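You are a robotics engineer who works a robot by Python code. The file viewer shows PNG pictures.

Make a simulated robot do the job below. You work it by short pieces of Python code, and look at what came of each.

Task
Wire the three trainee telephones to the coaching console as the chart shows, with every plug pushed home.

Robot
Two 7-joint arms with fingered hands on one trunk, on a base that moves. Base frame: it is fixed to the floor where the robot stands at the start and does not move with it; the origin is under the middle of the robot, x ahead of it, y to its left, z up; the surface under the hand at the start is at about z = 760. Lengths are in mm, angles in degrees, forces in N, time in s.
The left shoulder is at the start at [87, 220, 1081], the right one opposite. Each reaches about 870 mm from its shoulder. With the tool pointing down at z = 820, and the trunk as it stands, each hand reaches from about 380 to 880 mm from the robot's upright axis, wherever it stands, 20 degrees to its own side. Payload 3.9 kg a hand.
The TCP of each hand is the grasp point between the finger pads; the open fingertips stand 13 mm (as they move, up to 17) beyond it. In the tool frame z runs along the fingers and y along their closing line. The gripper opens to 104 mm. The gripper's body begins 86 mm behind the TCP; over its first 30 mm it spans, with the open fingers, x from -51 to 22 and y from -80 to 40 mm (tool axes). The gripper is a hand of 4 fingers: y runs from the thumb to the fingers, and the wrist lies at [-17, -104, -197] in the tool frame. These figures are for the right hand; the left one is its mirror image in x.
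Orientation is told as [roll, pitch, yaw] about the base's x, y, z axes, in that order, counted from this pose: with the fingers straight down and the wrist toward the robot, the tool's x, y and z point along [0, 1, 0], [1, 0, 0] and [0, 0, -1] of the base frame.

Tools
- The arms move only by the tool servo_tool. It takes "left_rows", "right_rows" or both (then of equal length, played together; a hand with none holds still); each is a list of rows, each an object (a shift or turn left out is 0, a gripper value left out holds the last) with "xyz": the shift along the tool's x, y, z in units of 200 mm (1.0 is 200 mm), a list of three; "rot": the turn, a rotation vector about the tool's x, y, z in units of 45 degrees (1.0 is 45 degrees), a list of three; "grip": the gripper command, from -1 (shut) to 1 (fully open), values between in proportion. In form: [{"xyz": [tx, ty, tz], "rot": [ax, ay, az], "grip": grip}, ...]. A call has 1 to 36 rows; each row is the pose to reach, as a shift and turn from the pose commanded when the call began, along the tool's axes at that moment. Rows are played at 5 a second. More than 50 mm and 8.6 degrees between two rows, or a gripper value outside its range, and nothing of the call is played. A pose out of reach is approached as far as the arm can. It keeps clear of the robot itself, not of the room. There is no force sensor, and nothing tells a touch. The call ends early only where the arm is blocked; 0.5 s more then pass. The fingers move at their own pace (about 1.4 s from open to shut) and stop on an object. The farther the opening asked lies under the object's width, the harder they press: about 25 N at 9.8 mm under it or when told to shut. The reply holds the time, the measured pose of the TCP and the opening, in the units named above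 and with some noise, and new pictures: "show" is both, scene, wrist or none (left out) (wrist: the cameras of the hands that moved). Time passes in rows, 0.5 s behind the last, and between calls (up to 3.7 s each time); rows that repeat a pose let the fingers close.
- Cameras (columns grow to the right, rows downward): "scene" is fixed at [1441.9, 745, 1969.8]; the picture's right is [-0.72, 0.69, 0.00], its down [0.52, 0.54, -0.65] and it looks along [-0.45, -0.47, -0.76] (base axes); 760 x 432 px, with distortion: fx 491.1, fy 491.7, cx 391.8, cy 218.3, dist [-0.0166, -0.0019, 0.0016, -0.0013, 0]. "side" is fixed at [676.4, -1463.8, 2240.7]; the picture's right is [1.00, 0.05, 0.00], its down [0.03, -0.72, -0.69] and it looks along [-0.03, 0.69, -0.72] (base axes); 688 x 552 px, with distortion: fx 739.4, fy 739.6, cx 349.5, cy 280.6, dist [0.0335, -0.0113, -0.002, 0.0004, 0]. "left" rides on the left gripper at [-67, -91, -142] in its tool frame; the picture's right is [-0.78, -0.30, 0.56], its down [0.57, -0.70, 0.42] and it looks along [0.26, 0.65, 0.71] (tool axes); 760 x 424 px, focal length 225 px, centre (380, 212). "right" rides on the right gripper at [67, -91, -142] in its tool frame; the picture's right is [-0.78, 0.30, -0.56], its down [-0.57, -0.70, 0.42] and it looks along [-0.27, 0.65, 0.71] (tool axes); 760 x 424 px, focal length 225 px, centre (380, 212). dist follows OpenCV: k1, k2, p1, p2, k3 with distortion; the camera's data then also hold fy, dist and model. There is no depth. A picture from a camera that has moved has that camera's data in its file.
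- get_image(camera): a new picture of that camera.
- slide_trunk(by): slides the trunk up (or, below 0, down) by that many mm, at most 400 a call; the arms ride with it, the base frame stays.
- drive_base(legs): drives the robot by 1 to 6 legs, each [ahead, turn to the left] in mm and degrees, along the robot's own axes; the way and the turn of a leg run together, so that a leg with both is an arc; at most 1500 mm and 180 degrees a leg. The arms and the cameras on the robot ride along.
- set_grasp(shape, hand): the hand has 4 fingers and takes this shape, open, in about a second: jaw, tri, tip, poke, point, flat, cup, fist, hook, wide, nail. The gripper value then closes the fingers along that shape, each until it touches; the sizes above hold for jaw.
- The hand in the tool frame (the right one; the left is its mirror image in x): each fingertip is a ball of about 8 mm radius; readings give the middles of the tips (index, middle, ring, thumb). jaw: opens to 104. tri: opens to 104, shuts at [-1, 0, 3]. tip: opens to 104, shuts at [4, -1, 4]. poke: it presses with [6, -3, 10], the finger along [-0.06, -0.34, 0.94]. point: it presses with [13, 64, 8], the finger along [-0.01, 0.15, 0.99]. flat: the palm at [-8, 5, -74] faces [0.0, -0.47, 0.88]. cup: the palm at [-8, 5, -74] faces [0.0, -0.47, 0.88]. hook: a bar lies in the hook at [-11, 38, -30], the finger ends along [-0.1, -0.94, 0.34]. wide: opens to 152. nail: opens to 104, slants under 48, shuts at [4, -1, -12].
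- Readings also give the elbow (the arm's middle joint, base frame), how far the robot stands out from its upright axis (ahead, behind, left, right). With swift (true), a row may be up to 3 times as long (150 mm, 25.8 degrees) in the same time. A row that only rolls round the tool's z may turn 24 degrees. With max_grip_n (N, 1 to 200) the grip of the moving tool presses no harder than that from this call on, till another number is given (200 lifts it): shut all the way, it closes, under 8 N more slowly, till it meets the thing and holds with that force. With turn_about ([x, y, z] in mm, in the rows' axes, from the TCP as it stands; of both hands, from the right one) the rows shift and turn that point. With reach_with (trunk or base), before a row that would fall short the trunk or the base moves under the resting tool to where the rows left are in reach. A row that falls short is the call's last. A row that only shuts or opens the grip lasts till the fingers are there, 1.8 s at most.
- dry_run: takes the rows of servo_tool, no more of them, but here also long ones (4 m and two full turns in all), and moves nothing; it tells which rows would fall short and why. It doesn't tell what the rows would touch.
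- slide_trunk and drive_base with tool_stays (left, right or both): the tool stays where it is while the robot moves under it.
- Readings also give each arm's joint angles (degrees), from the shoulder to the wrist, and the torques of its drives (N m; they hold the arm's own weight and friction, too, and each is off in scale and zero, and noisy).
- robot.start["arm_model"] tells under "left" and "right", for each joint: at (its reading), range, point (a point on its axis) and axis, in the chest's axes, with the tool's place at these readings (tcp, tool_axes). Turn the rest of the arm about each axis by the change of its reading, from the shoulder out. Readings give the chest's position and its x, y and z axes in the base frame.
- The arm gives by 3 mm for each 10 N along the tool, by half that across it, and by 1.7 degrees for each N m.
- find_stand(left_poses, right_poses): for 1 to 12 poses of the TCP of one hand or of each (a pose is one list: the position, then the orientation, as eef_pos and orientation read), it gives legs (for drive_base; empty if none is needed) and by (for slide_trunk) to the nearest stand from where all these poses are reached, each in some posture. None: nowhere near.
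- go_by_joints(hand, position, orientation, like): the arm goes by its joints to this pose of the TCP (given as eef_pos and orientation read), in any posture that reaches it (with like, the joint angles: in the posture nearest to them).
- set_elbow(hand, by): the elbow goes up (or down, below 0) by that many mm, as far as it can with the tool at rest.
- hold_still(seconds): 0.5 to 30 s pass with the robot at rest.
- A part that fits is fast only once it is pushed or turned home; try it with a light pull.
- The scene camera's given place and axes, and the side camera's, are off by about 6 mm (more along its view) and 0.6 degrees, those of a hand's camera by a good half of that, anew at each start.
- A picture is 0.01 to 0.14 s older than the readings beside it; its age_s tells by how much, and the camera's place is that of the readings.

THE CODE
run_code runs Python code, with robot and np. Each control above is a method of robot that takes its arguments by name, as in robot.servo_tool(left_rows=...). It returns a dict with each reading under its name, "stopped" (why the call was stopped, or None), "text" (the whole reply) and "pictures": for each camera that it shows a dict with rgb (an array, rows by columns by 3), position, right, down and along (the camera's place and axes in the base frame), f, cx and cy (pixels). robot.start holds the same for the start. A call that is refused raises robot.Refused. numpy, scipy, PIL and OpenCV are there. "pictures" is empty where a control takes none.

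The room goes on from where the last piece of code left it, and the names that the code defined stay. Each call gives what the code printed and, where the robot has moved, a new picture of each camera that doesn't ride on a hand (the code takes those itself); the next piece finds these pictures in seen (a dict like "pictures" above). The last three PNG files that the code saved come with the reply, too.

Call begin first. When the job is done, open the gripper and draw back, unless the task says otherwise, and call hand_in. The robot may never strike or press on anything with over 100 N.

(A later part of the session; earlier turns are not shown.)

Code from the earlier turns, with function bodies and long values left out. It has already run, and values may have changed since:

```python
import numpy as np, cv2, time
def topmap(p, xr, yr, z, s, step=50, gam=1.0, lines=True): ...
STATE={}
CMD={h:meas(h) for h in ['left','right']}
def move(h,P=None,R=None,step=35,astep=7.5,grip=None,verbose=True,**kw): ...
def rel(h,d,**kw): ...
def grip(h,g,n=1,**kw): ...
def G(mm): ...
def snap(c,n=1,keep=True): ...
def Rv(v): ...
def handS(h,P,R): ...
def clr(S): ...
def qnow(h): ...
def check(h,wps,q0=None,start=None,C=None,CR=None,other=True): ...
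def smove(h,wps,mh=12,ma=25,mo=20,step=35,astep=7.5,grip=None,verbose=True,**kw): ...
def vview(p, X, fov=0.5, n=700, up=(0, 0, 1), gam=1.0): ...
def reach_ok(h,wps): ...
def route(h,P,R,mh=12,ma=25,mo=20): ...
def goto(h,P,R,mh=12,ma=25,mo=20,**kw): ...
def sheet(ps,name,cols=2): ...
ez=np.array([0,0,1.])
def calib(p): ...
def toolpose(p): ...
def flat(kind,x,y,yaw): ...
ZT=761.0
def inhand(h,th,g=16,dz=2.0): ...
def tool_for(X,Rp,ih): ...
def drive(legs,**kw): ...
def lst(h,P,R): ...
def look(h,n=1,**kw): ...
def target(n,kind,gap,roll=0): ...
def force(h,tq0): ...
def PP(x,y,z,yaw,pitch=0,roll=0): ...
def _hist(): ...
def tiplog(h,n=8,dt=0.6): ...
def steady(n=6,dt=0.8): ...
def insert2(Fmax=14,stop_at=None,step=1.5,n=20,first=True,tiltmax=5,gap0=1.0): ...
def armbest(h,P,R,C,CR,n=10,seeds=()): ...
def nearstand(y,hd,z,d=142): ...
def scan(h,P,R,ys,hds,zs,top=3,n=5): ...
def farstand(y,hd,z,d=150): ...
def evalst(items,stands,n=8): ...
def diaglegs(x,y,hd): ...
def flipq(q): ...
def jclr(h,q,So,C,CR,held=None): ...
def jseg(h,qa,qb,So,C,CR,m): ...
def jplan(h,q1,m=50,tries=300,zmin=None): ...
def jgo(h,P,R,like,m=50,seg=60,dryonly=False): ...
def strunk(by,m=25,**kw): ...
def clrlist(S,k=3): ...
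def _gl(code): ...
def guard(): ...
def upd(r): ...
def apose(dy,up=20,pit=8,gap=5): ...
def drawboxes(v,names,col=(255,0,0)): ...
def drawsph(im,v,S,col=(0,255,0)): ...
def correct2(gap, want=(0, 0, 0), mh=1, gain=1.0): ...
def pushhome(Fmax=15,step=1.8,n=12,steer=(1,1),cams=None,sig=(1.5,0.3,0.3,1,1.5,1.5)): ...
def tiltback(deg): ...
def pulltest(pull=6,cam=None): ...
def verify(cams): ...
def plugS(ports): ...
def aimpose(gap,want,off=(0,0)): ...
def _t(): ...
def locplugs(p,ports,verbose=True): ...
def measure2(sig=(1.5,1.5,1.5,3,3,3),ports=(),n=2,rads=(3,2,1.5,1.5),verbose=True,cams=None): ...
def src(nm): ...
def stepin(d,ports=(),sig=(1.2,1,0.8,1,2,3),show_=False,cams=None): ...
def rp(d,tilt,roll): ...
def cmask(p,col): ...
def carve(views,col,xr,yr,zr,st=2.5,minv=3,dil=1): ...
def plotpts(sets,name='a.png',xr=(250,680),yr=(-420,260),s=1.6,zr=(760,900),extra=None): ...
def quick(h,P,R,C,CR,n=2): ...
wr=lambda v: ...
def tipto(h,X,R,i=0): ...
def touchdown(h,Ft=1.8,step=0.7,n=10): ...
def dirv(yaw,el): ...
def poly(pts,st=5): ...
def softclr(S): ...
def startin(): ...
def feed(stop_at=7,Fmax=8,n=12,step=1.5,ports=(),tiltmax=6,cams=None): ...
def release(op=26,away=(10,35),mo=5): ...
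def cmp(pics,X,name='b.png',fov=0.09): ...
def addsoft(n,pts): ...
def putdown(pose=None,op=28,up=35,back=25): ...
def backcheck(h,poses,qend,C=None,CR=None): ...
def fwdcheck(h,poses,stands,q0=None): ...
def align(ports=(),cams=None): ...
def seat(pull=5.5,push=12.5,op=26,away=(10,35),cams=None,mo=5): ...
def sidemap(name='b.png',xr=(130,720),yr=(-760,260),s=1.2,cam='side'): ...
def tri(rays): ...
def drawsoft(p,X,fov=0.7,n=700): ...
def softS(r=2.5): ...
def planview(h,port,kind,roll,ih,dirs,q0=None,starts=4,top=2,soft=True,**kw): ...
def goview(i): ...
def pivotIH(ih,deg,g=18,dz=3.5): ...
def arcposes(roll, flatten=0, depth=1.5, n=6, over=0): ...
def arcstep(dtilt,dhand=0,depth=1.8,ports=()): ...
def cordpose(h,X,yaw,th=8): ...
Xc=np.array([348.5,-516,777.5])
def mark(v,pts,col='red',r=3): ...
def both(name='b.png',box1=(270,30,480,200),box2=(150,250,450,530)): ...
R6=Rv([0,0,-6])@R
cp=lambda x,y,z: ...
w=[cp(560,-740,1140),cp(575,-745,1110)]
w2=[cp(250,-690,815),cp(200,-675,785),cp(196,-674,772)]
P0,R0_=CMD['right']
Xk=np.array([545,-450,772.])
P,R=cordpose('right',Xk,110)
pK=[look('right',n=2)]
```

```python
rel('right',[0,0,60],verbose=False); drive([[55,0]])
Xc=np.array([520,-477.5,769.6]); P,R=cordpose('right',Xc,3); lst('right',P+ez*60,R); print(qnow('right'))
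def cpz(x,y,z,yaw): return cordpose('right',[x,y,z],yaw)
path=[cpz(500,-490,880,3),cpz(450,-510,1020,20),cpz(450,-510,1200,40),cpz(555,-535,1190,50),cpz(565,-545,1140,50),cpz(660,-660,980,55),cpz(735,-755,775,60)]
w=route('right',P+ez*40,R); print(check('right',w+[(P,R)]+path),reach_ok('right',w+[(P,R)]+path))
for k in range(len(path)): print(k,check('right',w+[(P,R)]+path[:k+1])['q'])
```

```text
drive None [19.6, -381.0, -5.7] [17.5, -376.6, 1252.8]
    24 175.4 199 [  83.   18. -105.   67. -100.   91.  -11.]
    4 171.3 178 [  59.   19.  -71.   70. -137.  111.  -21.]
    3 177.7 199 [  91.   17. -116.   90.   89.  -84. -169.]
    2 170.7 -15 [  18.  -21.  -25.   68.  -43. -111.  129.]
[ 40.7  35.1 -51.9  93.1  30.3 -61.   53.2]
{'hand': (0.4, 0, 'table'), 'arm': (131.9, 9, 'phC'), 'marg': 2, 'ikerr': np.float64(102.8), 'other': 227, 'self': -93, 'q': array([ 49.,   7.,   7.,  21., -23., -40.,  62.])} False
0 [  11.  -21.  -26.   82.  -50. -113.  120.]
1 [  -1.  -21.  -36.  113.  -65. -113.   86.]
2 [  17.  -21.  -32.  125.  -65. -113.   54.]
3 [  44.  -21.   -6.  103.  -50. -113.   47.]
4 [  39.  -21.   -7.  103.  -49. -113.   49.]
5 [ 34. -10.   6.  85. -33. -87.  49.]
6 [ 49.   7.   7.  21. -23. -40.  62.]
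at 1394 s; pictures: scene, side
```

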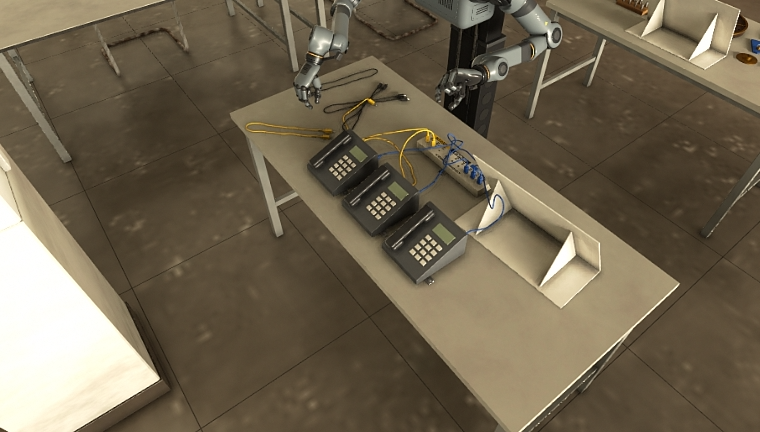

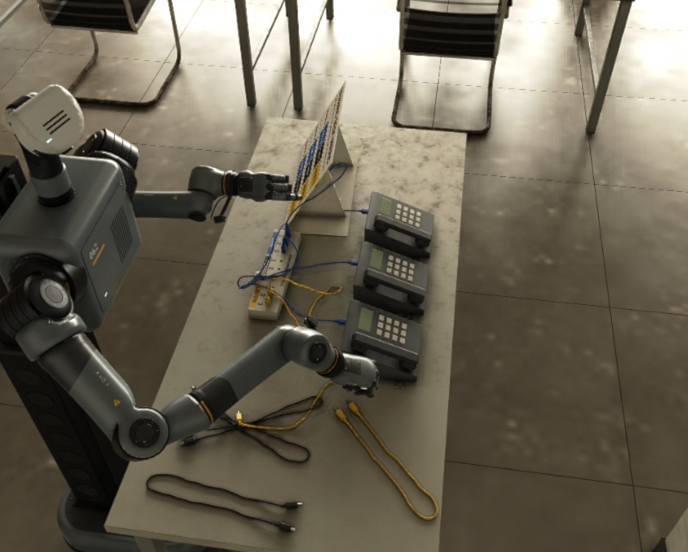

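```python
P,R=cordpose('right',Xc,183); lst('right',P+ez*60,R)
path=[cpz(500,-490,880,180),cpz(460,-510,1020,160),cpz(480,-520,1200,130),cpz(650,-695,1190,90),cpz(660,-700,1140,85),cpz(500,-670,980,82),cpz(370,-645,775,80)]
w=route('right',P+ez*40,R); print(check('right',w+[(P,R)]+path),reach_ok('right',w+[(P,R)]+path))
for k in range(len(path)): print(k,check('right',w+[(P,R)]+path[:k+1])['q'])
```

```text
55 227.8 238 [ 62.  47. -92.  73. -49.  41. 110.]
    51 217.8 197 [ 37.  38. -50.  93.  81. -63. -38.]
    46 229.9 240 [  68.   47. -101.   75.  -39.   38.  105.]
    33 234.9 241 [  80.   47. -104.   91.  131.  -30.  -51.]
{'hand': (0.4, 0, 'table'), 'arm': (164.9, 9, 'table'), 'marg': 7, 'ikerr': np.float64(0.0), 'other': 360, 'self': 119, 'q': array([  4.,  73., -68., 124., -15., -56., 116.])} True
0 [ 43.  52. -57. 106.  88. -56. -28.]
1 [ 42.  73. -45. 133.  84. -55.   8.]
2 [ 60.  79. -33. 136.  88. -72.  46.]
3 [ 64.  72. -45. 103.  68. -77.  58.]
4 [ 61.  71. -48. 103.  61. -74.  65.]
5 [ 30.  88. -52. 136.  34. -62.  95.]
6 [  4.  73. -68. 124. -15. -56. 116.]
at 1394 s; pictures: scene, side
```

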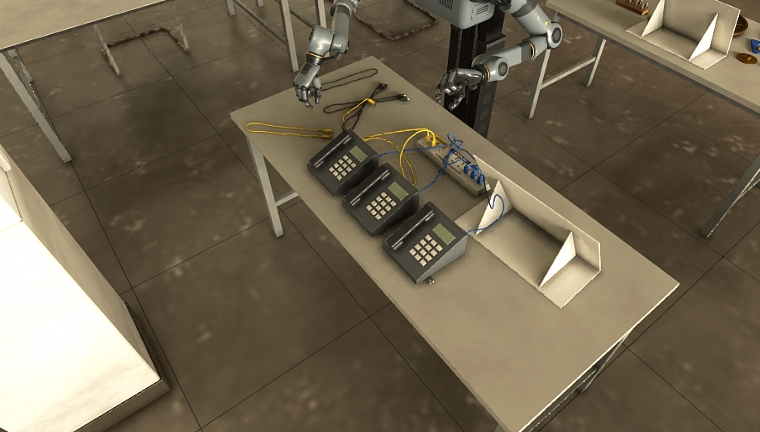

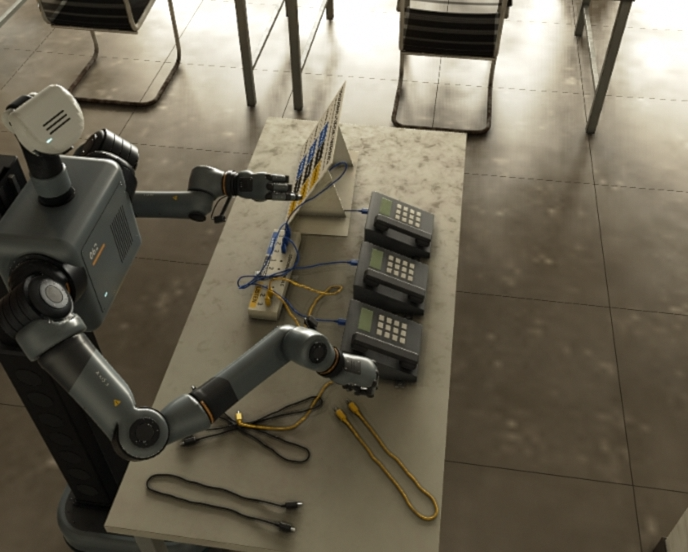

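```python
smove('right',w,grip=G(14),verbose=False); p=look('right',n=2); off=toolpose(p)[0]-CMD['right'][0]
sheet([np.array(topmap(q,(470,590),(-540,-410),768,5,10,gam=0.55,lines=False)) for q in (pK[1],p)],'a.png',2); print(p['position'],off)
```

```text
loc 526 right no features
[ 458.1  -559.76  966.86] [ 0.68  0.5  -0.2 ]
at 1397 s; pictures: scene, side, a.png
```

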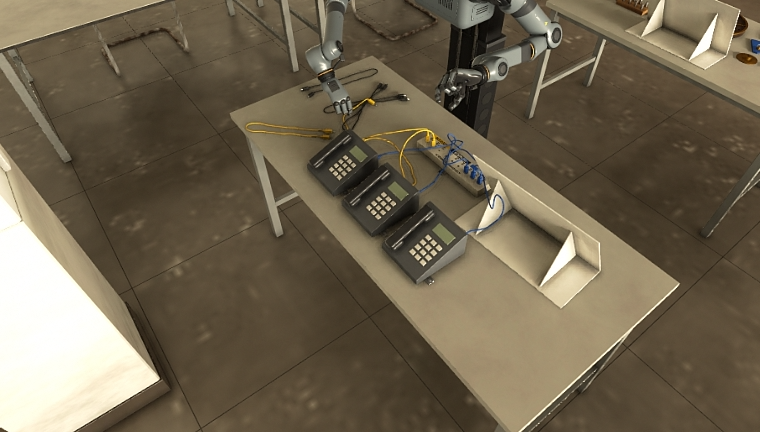

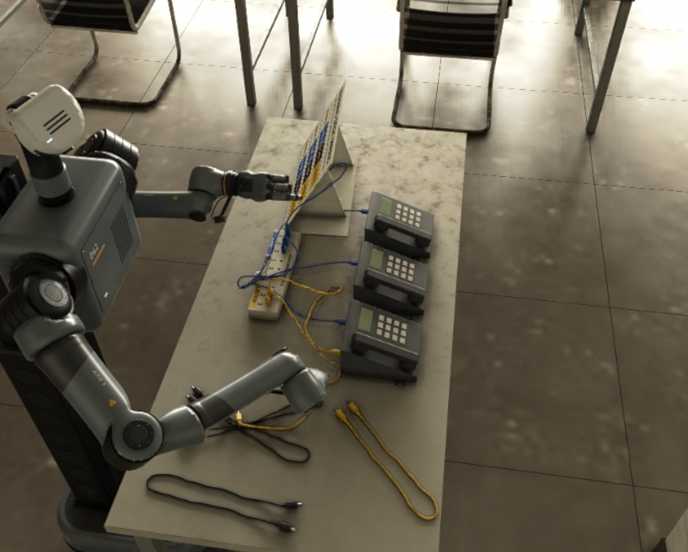

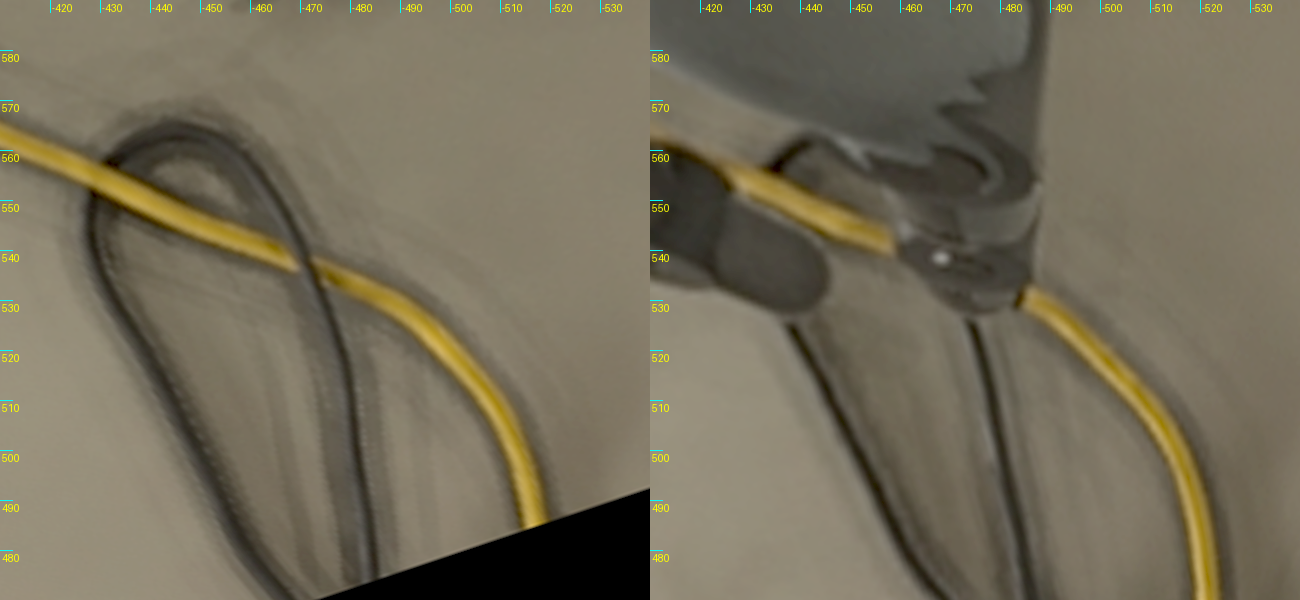

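```python
Xc=np.array([511,-477.7,769.6]); P,R=cordpose('right',Xc,186)
move('right',P+ez*14,R,step=8,verbose=False); p=look('right',verbose=False); off=toolpose(p)[0]-CMD['right'][0]; tq0=np.array(STATE['right_joint torques'])
move('right',P-off,R,step=3,verbose=False); print(force('right',tq0).round(1)); grip('right',-1,3,max_grip_n=9); upd(robot.hold_still(seconds=1)); p1=snap('right'); calib(p1)
rel('right',[0,0,28],step=5,verbose=False); p2=look('right',n=2,verbose=False); print(STATE['right_finger_gap'],np.array(STATE['right_fingertips'])[[0,3]].ravel())
sheet([vview(p1,Xc,0.35,650,gam=0.55),vview(p2,Xc+ez*20,0.35,650,gam=0.55)],'a.png',2)
```

```text
[ 0.6  0.6 -1.9]
0.1 [ 7.8  5.1  5.1  0.  -5.9  3. ]
at 1404 s; pictures: scene, side, a.png
```

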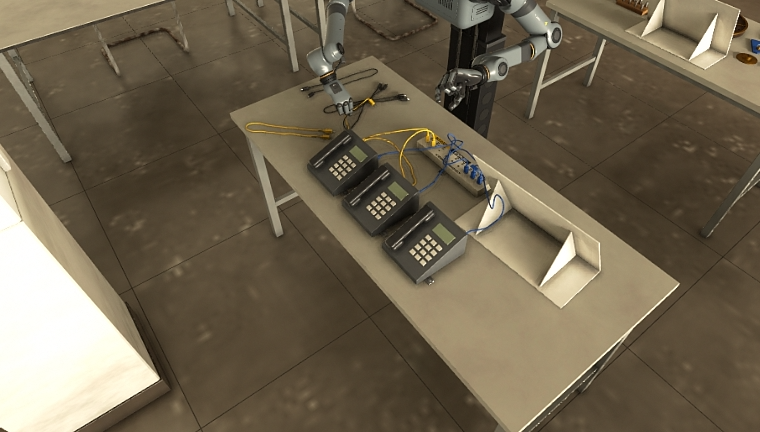

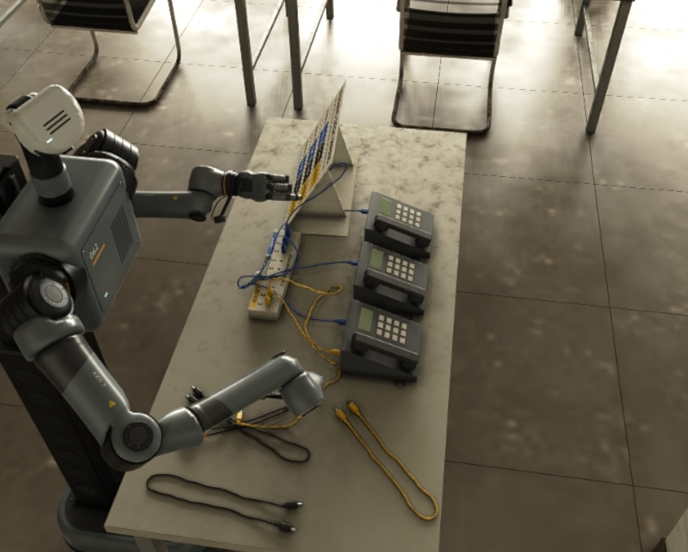

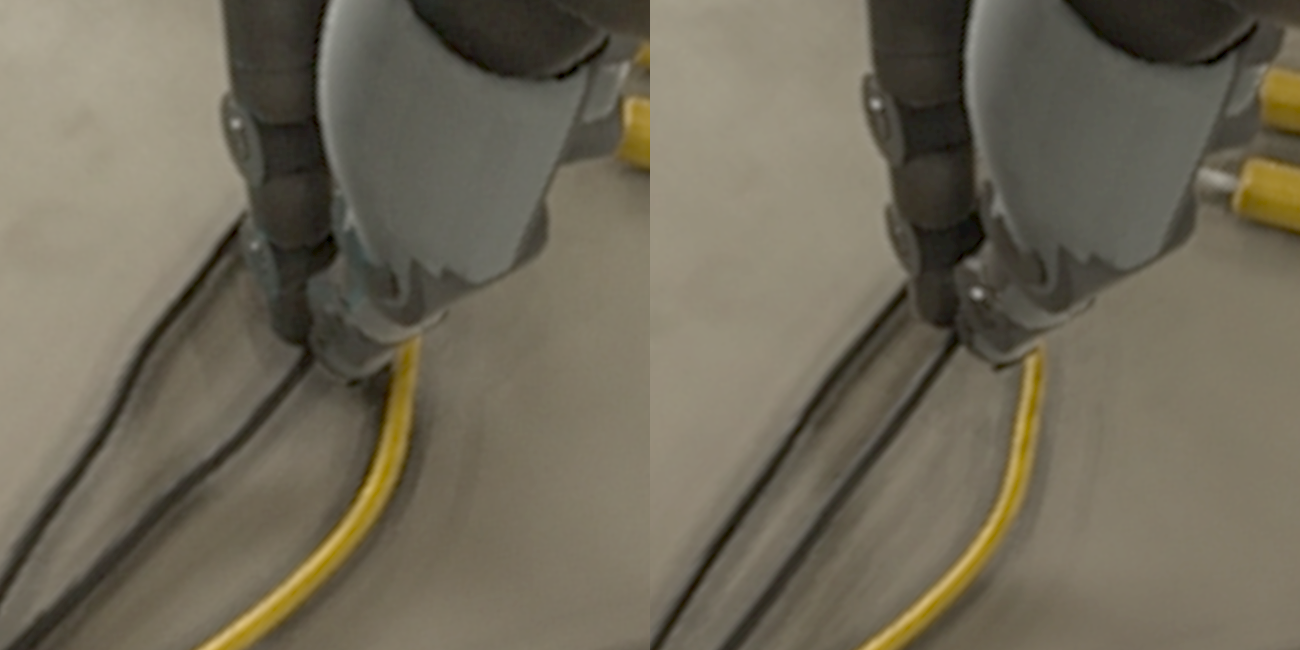

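```python
smove('right',[cpz(495,-485,880,184),cpz(470,-490,1010,175)],step=8,verbose=False); upd(robot.hold_still(seconds=1))
print(STATE['right_finger_gap'],np.array(STATE['right_fingertips'])[[0,3]].ravel(),qnow('right')); p=look('right',n=2,verbose=False)
sheet([vview(p,CMD['right'][0]-ez*120,0.7,750,gam=0.55)],'a.png',1); both(box1=(250,0,480,170))
```

```text
0.1 [ 7.8  5.1  5.1  0.  -5.9  3. ] [ 46.7  64.4 -47.6 124.2  92.2 -61.2 -10.6]
at 1412 s; pictures: scene, side, a.png, b.png
```

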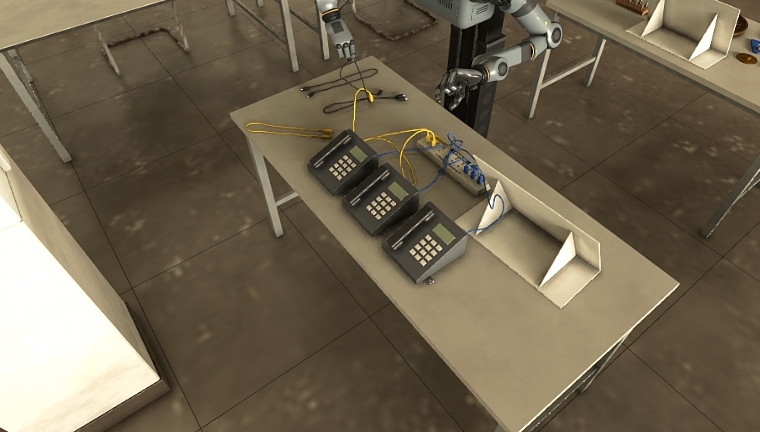

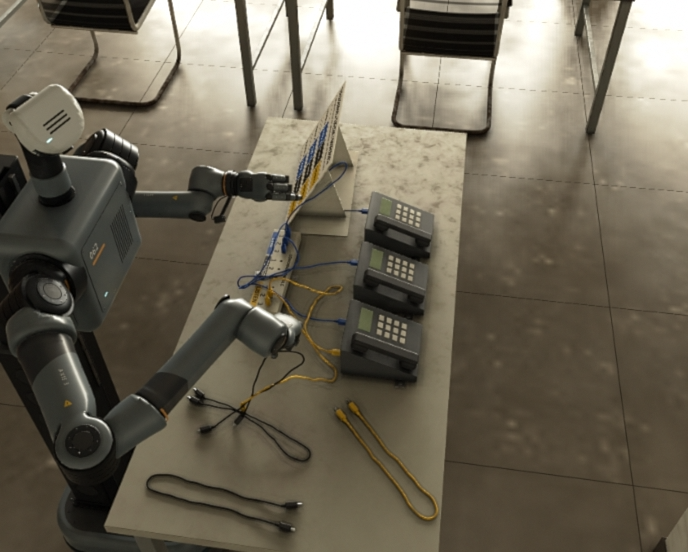

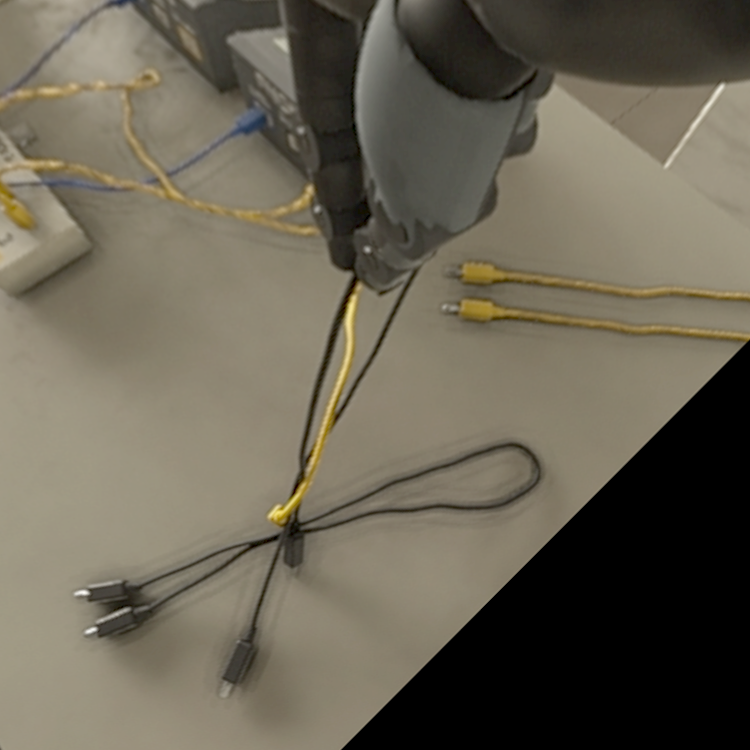

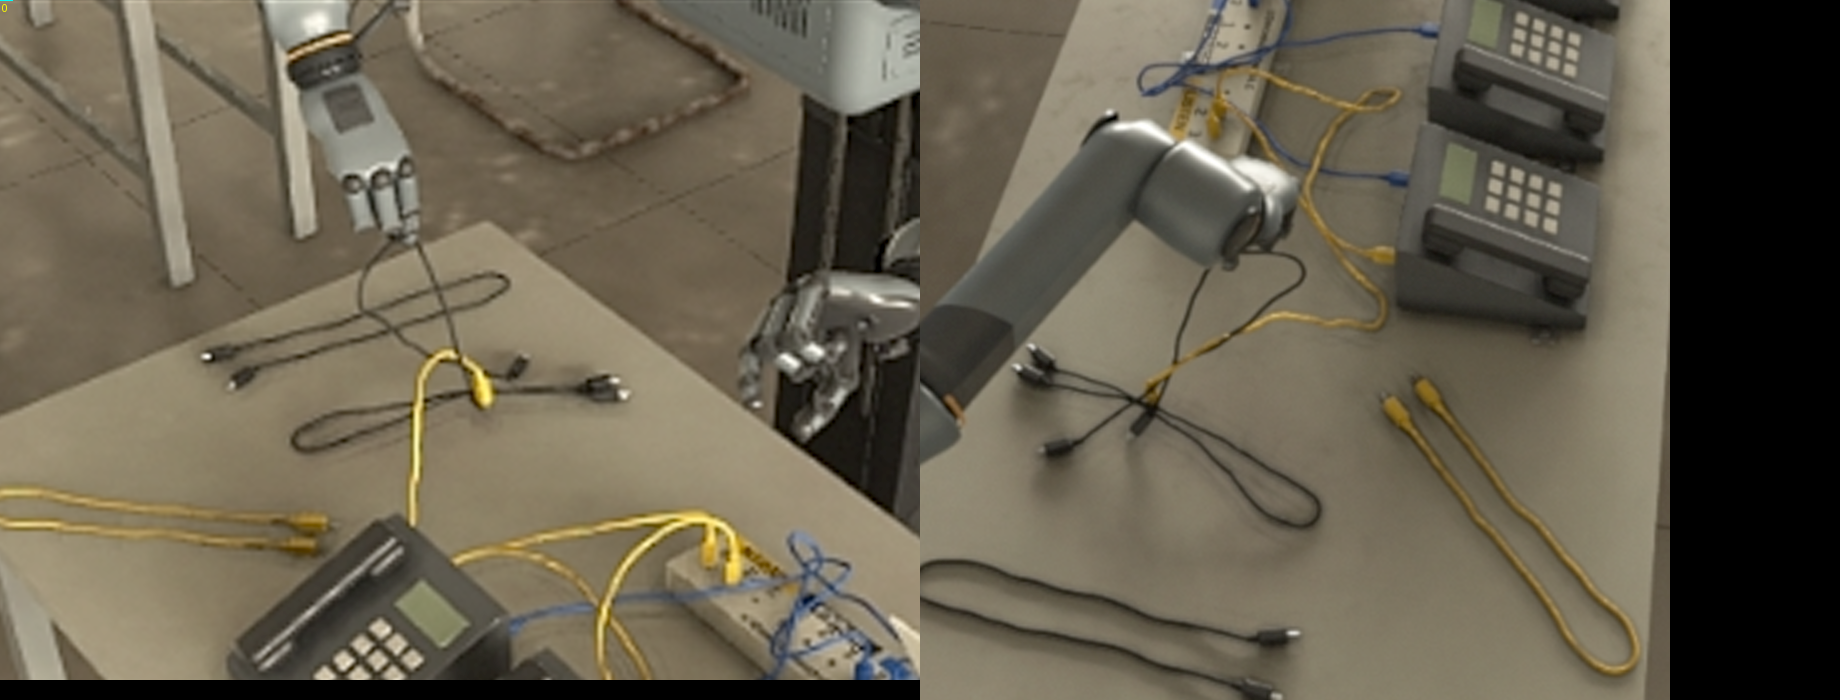

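```python
w=[cpz(400,-550,1040,165),cpz(400,-570,1100,155)]; print(check('right',w),reach_ok('right',w))
smove('right',w,step=7,verbose=False); upd(robot.hold_still(seconds=1))
print(STATE['right_finger_gap'],np.array(STATE['right_fingertips'])[[0,3]].ravel(),qnow('right')); p=look('right',n=2,verbose=False)
sheet([vview(p,CMD['right'][0]-ez*200,0.6,750,gam=0.55)],'a.png',1); both(box1=(250,0,480,170))
```

```text
{'hand': (246.8, 0, 'table'), 'arm': (176.1, 3, 'table'), 'marg': 2, 'ikerr': np.float64(7.8), 'other': 358, 'self': 129, 'q': array([  17.,   28.,    4.,  142.,   71., -113.,    3.])} True
0.1 [ 7.8  5.1  5.1 -0.1 -4.4  4.1] [ 14.3  88.9  -3.3 143.9 102.6 -59.4   6.2]
at 1420 s; pictures: scene, side, a.png, b.png
```

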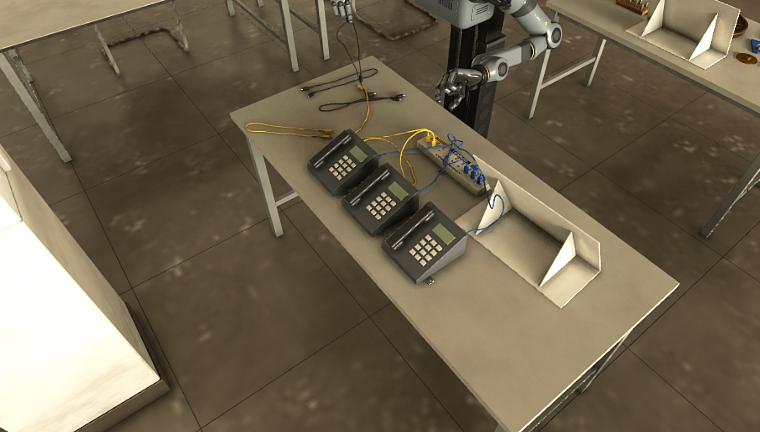

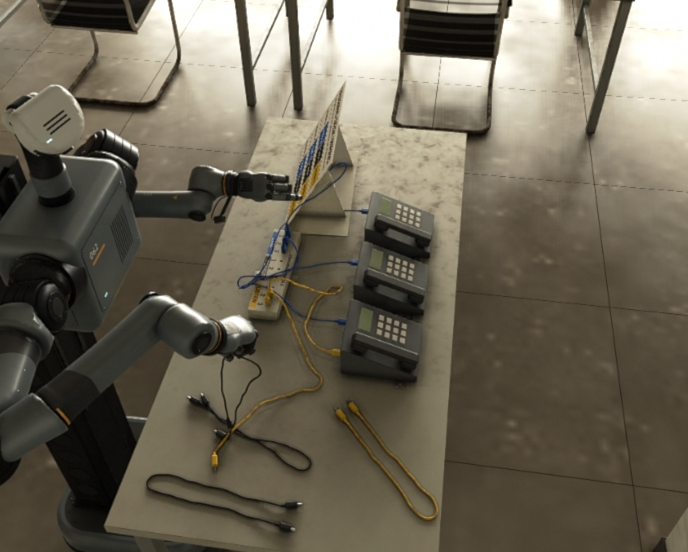

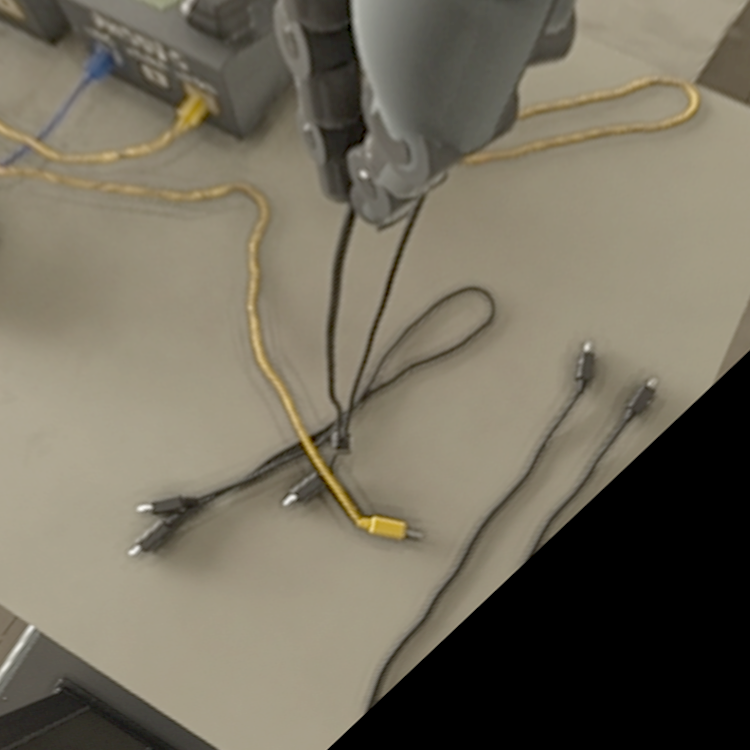

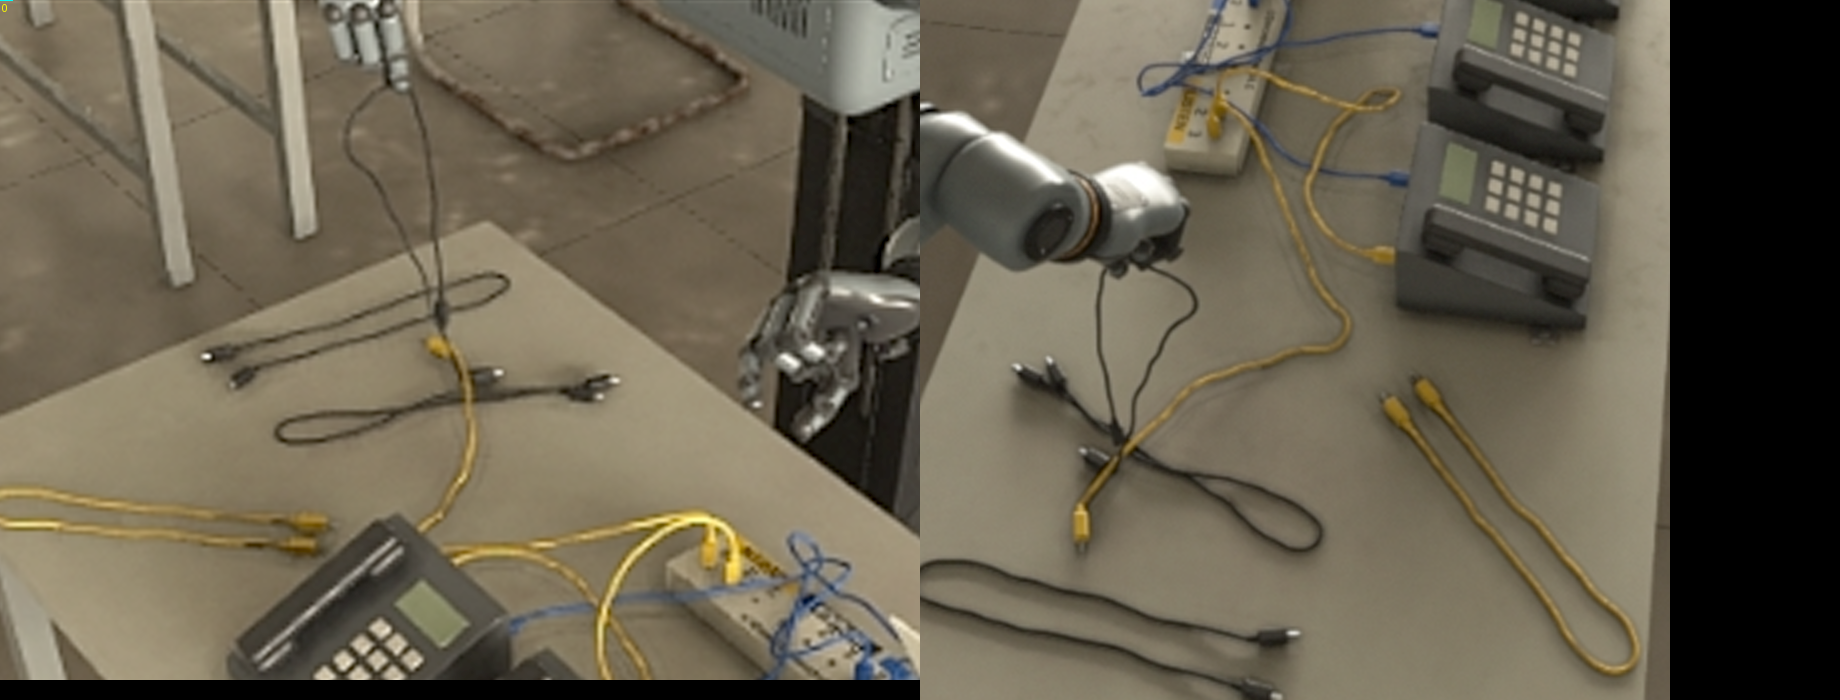

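```python
w=[cpz(470,-590,1170,135),cpz(560,-640,1195,110),cpz(700,-715,1190,90)]; w2=[cpz(710,-718,1150,85),cpz(640,-708,1085,85),cpz(540,-695,960,84),cpz(450,-682,800,82),cpz(435,-680,772,82)]
print(check('right',w+w2),reach_ok('right',w+w2))
smove('right',w[:2],step=7,astep=2.5,verbose=False); upd(robot.hold_still(seconds=1)); p=look('right',n=2,verbose=False)
sheet([vview(p,CMD['right'][0]-ez*250,0.6,750,gam=0.55)],'a.png',1); both(box1=(230,0,460,170),box2=(120,300,450,552))
```

```text
{'hand': (2.8, 0, 'table'), 'arm': (169.3, 9, 'table'), 'marg': 2, 'ikerr': np.float64(2.1), 'other': 434, 'self': 184, 'q': array([  1.,  66., -53., 115.,  -4., -49.,  98.])} True
at 1429 s; pictures: scene, side, a.png, b.png
```

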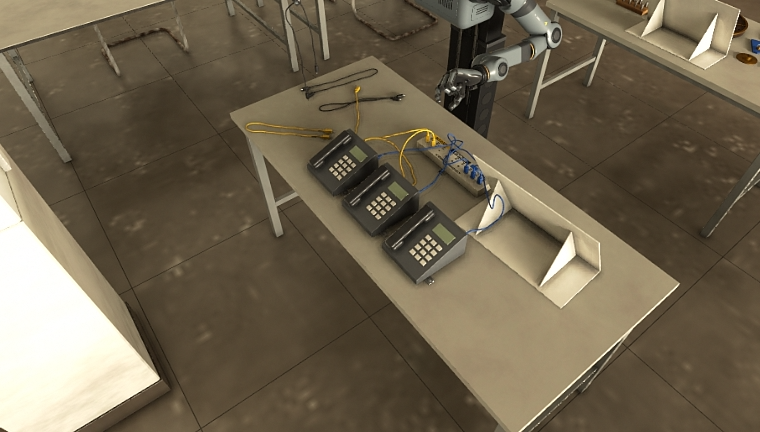

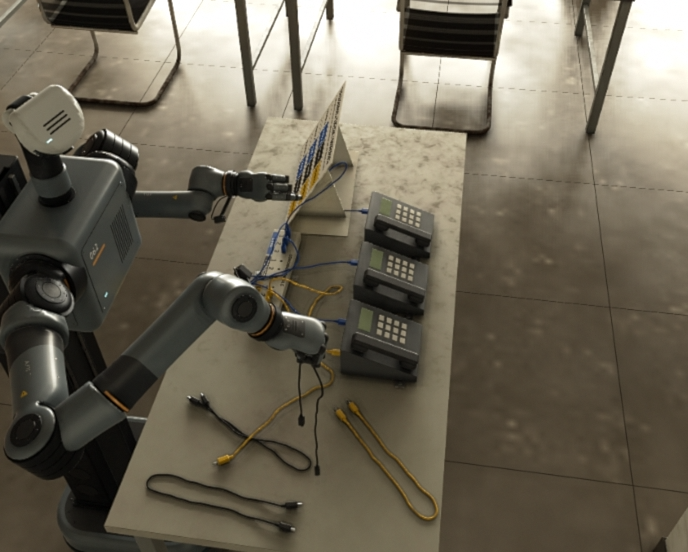

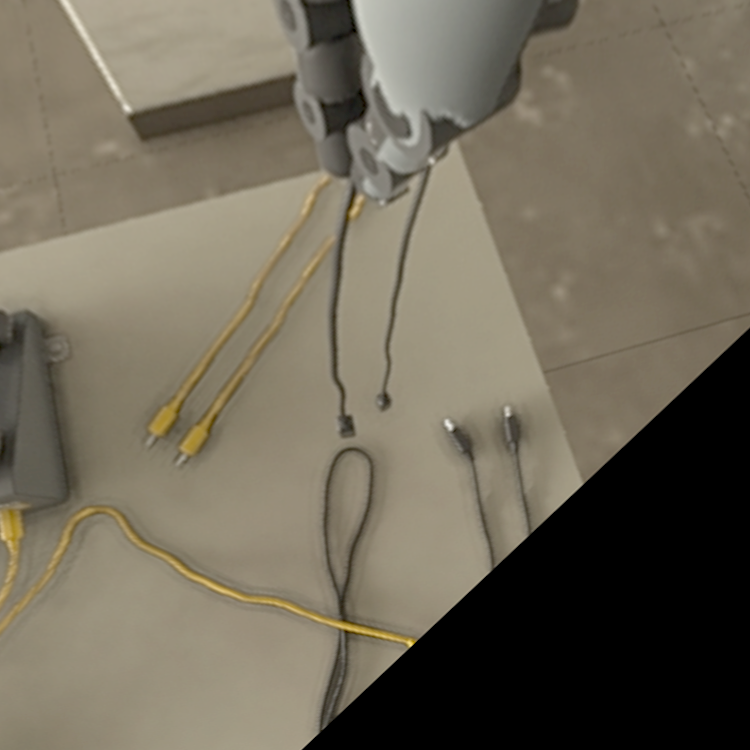

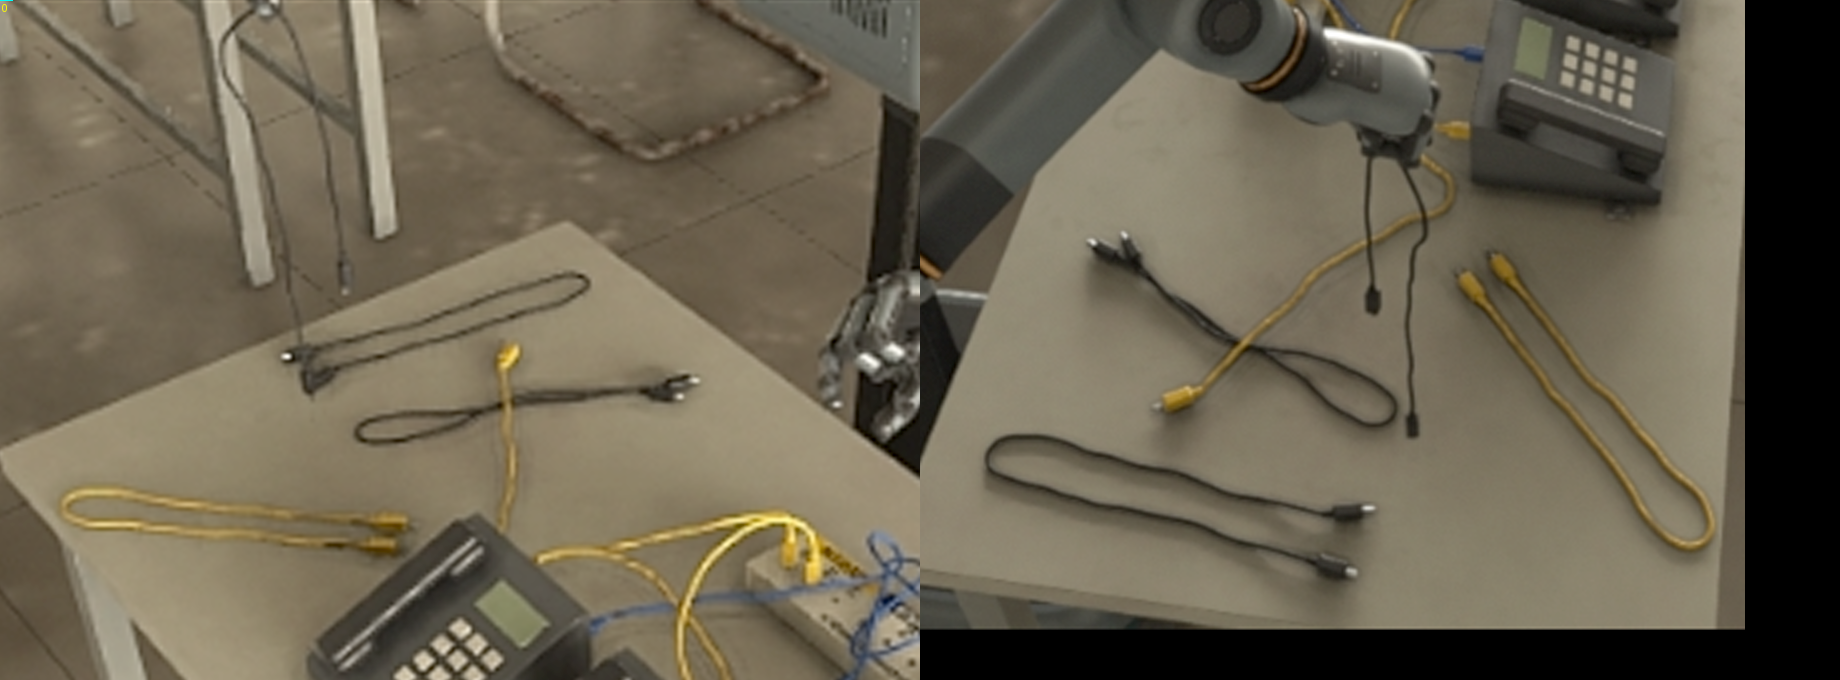

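```python
w=[cpz(715,-700,1195,88)]; w2=[cpz(722,-702,1160,85),cpz(690,-698,1100,85),cpz(600,-688,1010,84),cpz(520,-678,900,83),cpz(460,-668,800,82),cpz(440,-665,773,82)]
print(check('right',w+w2),reach_ok('right',w+w2))
smove('right',w,step=7,astep=2.5,verbose=False); upd(robot.hold_still(seconds=3))
smove('right',w2[:5],step=7,verbose=False); sidemap('b.png',xr=(100,950),yr=(-830,-250),s=1.4)
```

```text
{'hand': (3.8, 0, 'table'), 'arm': (170.0, 9, 'table'), 'marg': 21, 'ikerr': np.float64(0.0), 'other': 477, 'self': 179, 'q': array([  4.,  65., -56., 115.,  -4., -51., 100.])} True
at 1452 s; pictures: scene, side, b.png
```

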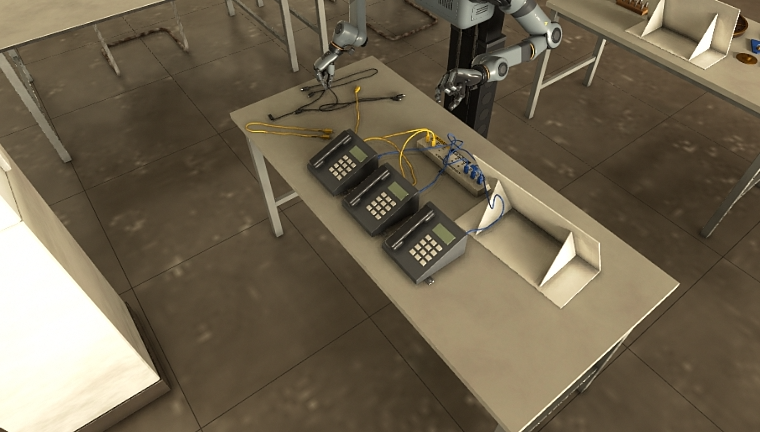

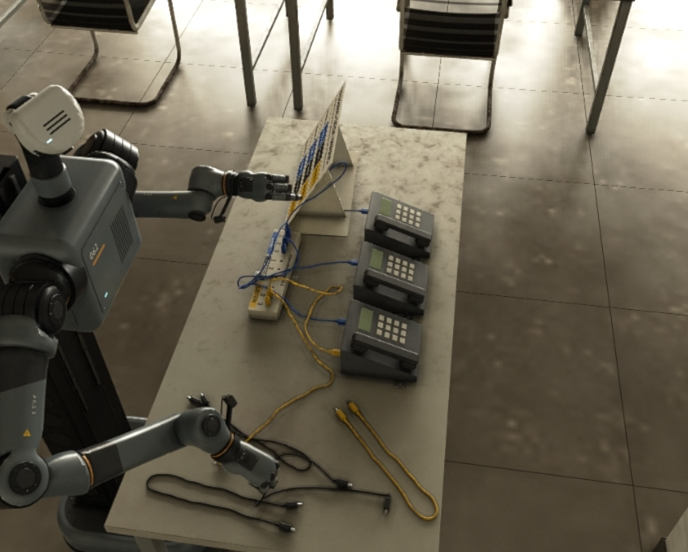

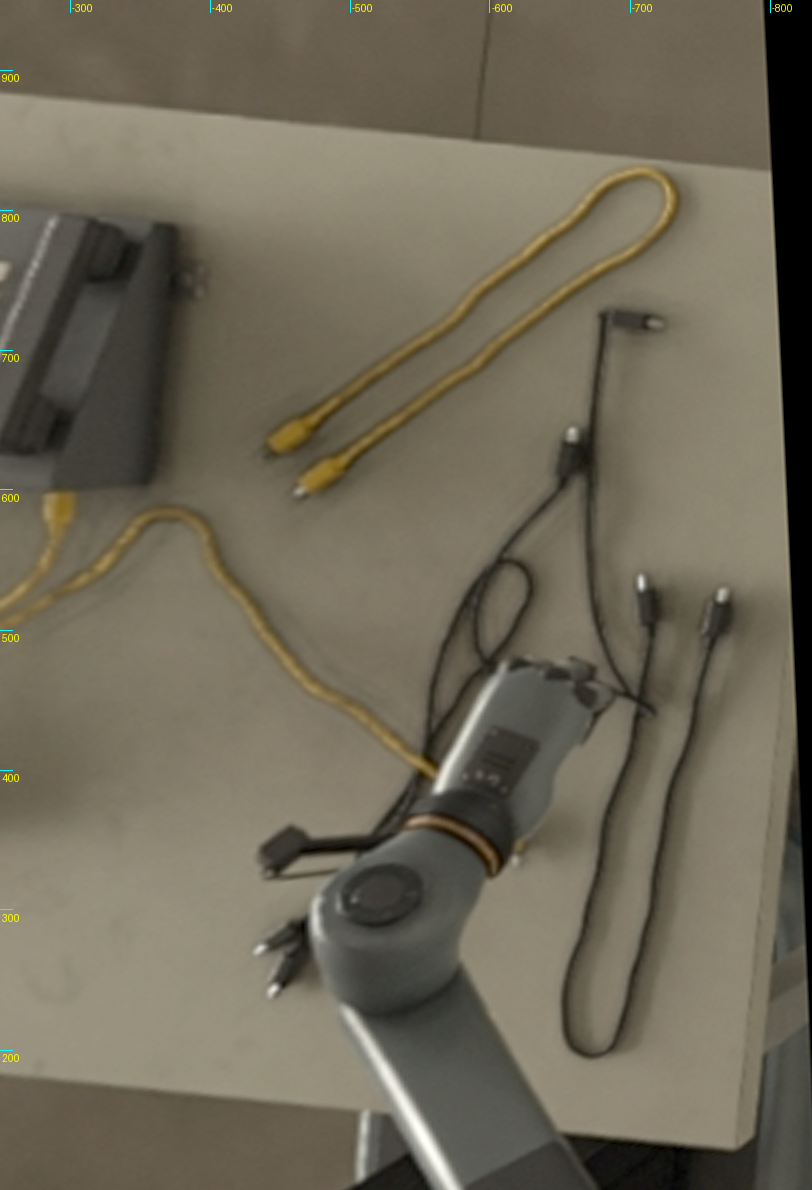

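```python
w2=[cpz(445,-658,795,45),cpz(425,-650,785,18),cpz(423,-650,772,18)]; print(check('right',w2),reach_ok('right',w2))
smove('right',w2,step=6,astep=4,mh=1,verbose=False); grip('right',G(20),3); rel('right',[0,0,45],step=6,verbose=False)
P,R=cpz(560,-680,900,80); smove('right',(P,R),verbose=False); P,R=cpz(470,-800,1020,110); goto('right',P,R,verbose=False); print(qnow('right'))
sidemap('b.png',xr=(100,950),yr=(-830,-250),s=1.4)
```

```text
{'hand': (2.8, 0, 'table'), 'arm': (158.7, 9, 'table'), 'marg': 9, 'ikerr': np.float64(0.2), 'other': 407, 'self': 111, 'q': array([   5.,   36.,  -51.,  108.,   -5., -104.,  137.])} True
[  4.7 120.3 -27.2 126.1  96.6 -18.8  25. ]
at 1464 s; pictures: scene, side, b.png
```

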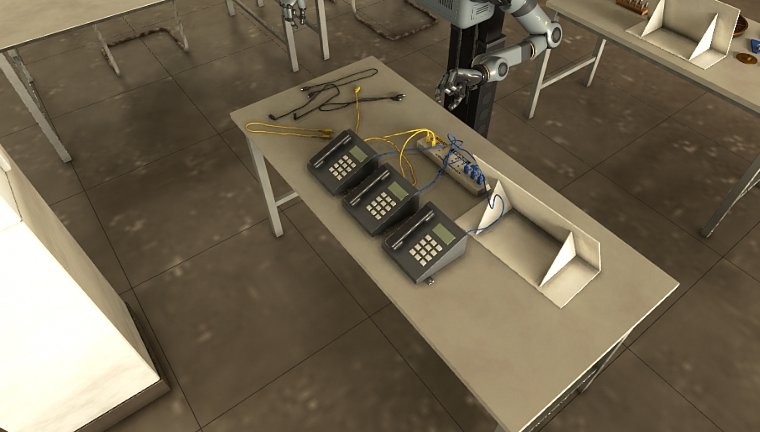

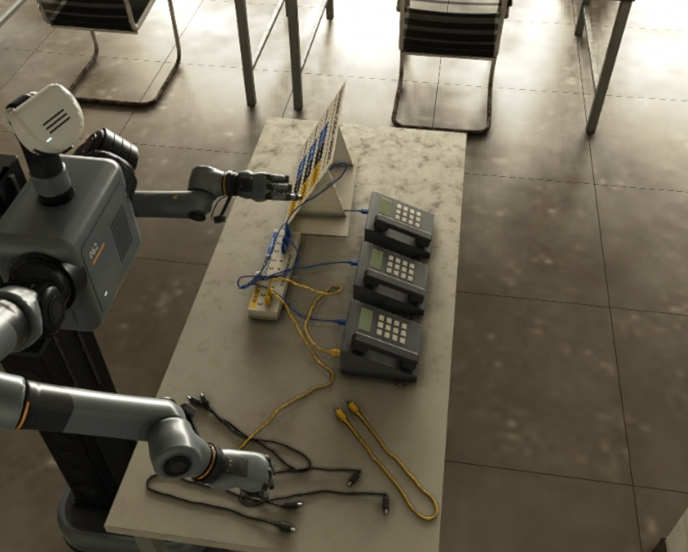

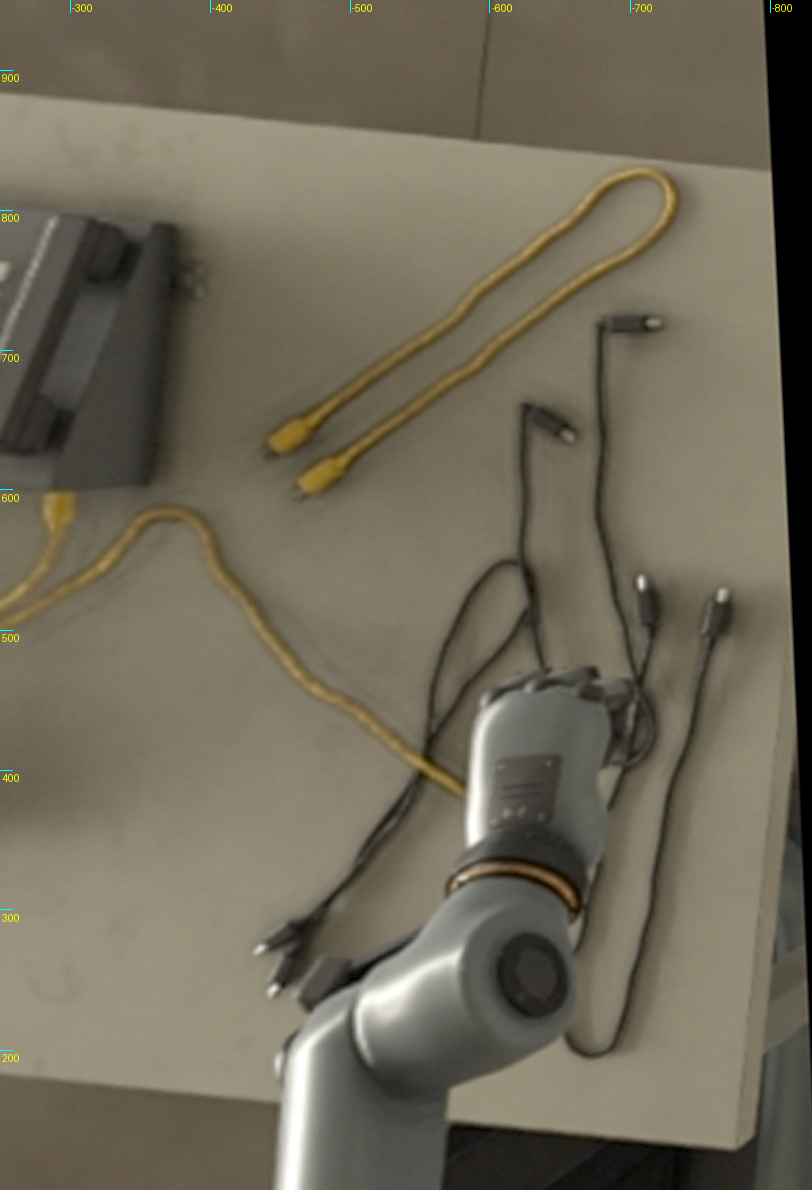

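```python
P,R=cpz(520,-880,1060,110); smove('right',(P,R),verbose=False)
pY=flat('LISTEN',330,-615,-150); ih=inhand('left',33,20,3.3); Pg,Rg=tool_for(*pY,ih); print(qnow('left')); lst('left',Pg+ez*45,Rg)
pathA=[PP(350,-590,830,-140),PP(430,-450,930,-100),PP(510,-280,980,-55),PP(560,-90,950,-25,0,10),PP(595,40,880,-10,0,15),target('ALISTEN','LISTEN',22,15)]
poses=[(Pg+ez*45,Rg),(Pg,Rg)]+[tool_for(*p_,ih) for p_ in pathA]
for q0 in ([0,30,-40,100,10,-40,70],[30,40,-80,100,0,-30,110],[20,30,-40,90,30,-30,20]):
    fwdcheck('left',poses,[(18,-377,-5.7,1253),(18,-377,-5.7,1300)],q0)
print([clr(handS('left',*p_)) for p_ in poses[2:]])
```

```text
[-48.2  19.9   6.1 143.7   3.9  -2.8 -27.2]
    44 191.3 170 [  72.   21. -101.   84. -113.   18. -118.]
    44 184.4 170 [ 57.  25. -99. 100.  28. -29.  88.]
    37 177.2 164 [  53.   24.  -82.   85. -117.   31. -135.]
    28 198.8 170 [  90.   13. -116.   86. -136.    9.  -72.]
(18, -377, -5.7, 1253) e 0 [25, 16, -68, 100, 32, -51, 48] marg 5 self 60 ik 0.0 arm (60.4, 'bLINE3') [-2, 30, -8, 79, -28, -66, 137]
(18, -377, -5.7, 1300) e 0 [24, 15, -71, 92, 32, -44, 46] marg 11 self 49 ik 0.0 arm (64.9, 'bLINE3') [0, 26, -7, 69, -34, -59, 141]
(18, -377, -5.7, 1253) e 0 [59, 25, -101, 100, 27, -28, 91] marg 2 self 110 ik 0.2 arm (62.3, 'bLINE3') [1, 49, -29, 83, -12, -71, 153]
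(18, -377, -5.7, 1300) e 0 [55, 21, -103, 91, 24, -23, 92] marg 2 self 118 ik 0.1 arm (69.4, 'bLINE3') [12, 56, -52, 75, -3, -67, 170]
(18, -377, -5.7, 1253) e 0 [15, 9, -60, 99, 28, -58, 36] marg 7 self 16 ik 0.0 arm (61.4, 'bLINE3') [-1, 17, 5, 78, -38, -60, 127]
(18, -377, -5.7, 1300) e 0 [14, 7, -60, 91, 28, -52, 33] marg 13 self 2 ik 0.0 arm (66.1, 'bLINE3') [2, 14, 7, 67, -45, -53, 133]
[(63.9, 0, 'table'), (163.6, 21, 'phC'), (156.3, 21, 'bLISTEN3'), (125.7, 0, 'hsB'), (67.4, 8, 'phB'), (28.8, 8, 'table')]
at 1465 s; pictures: scene, side
```

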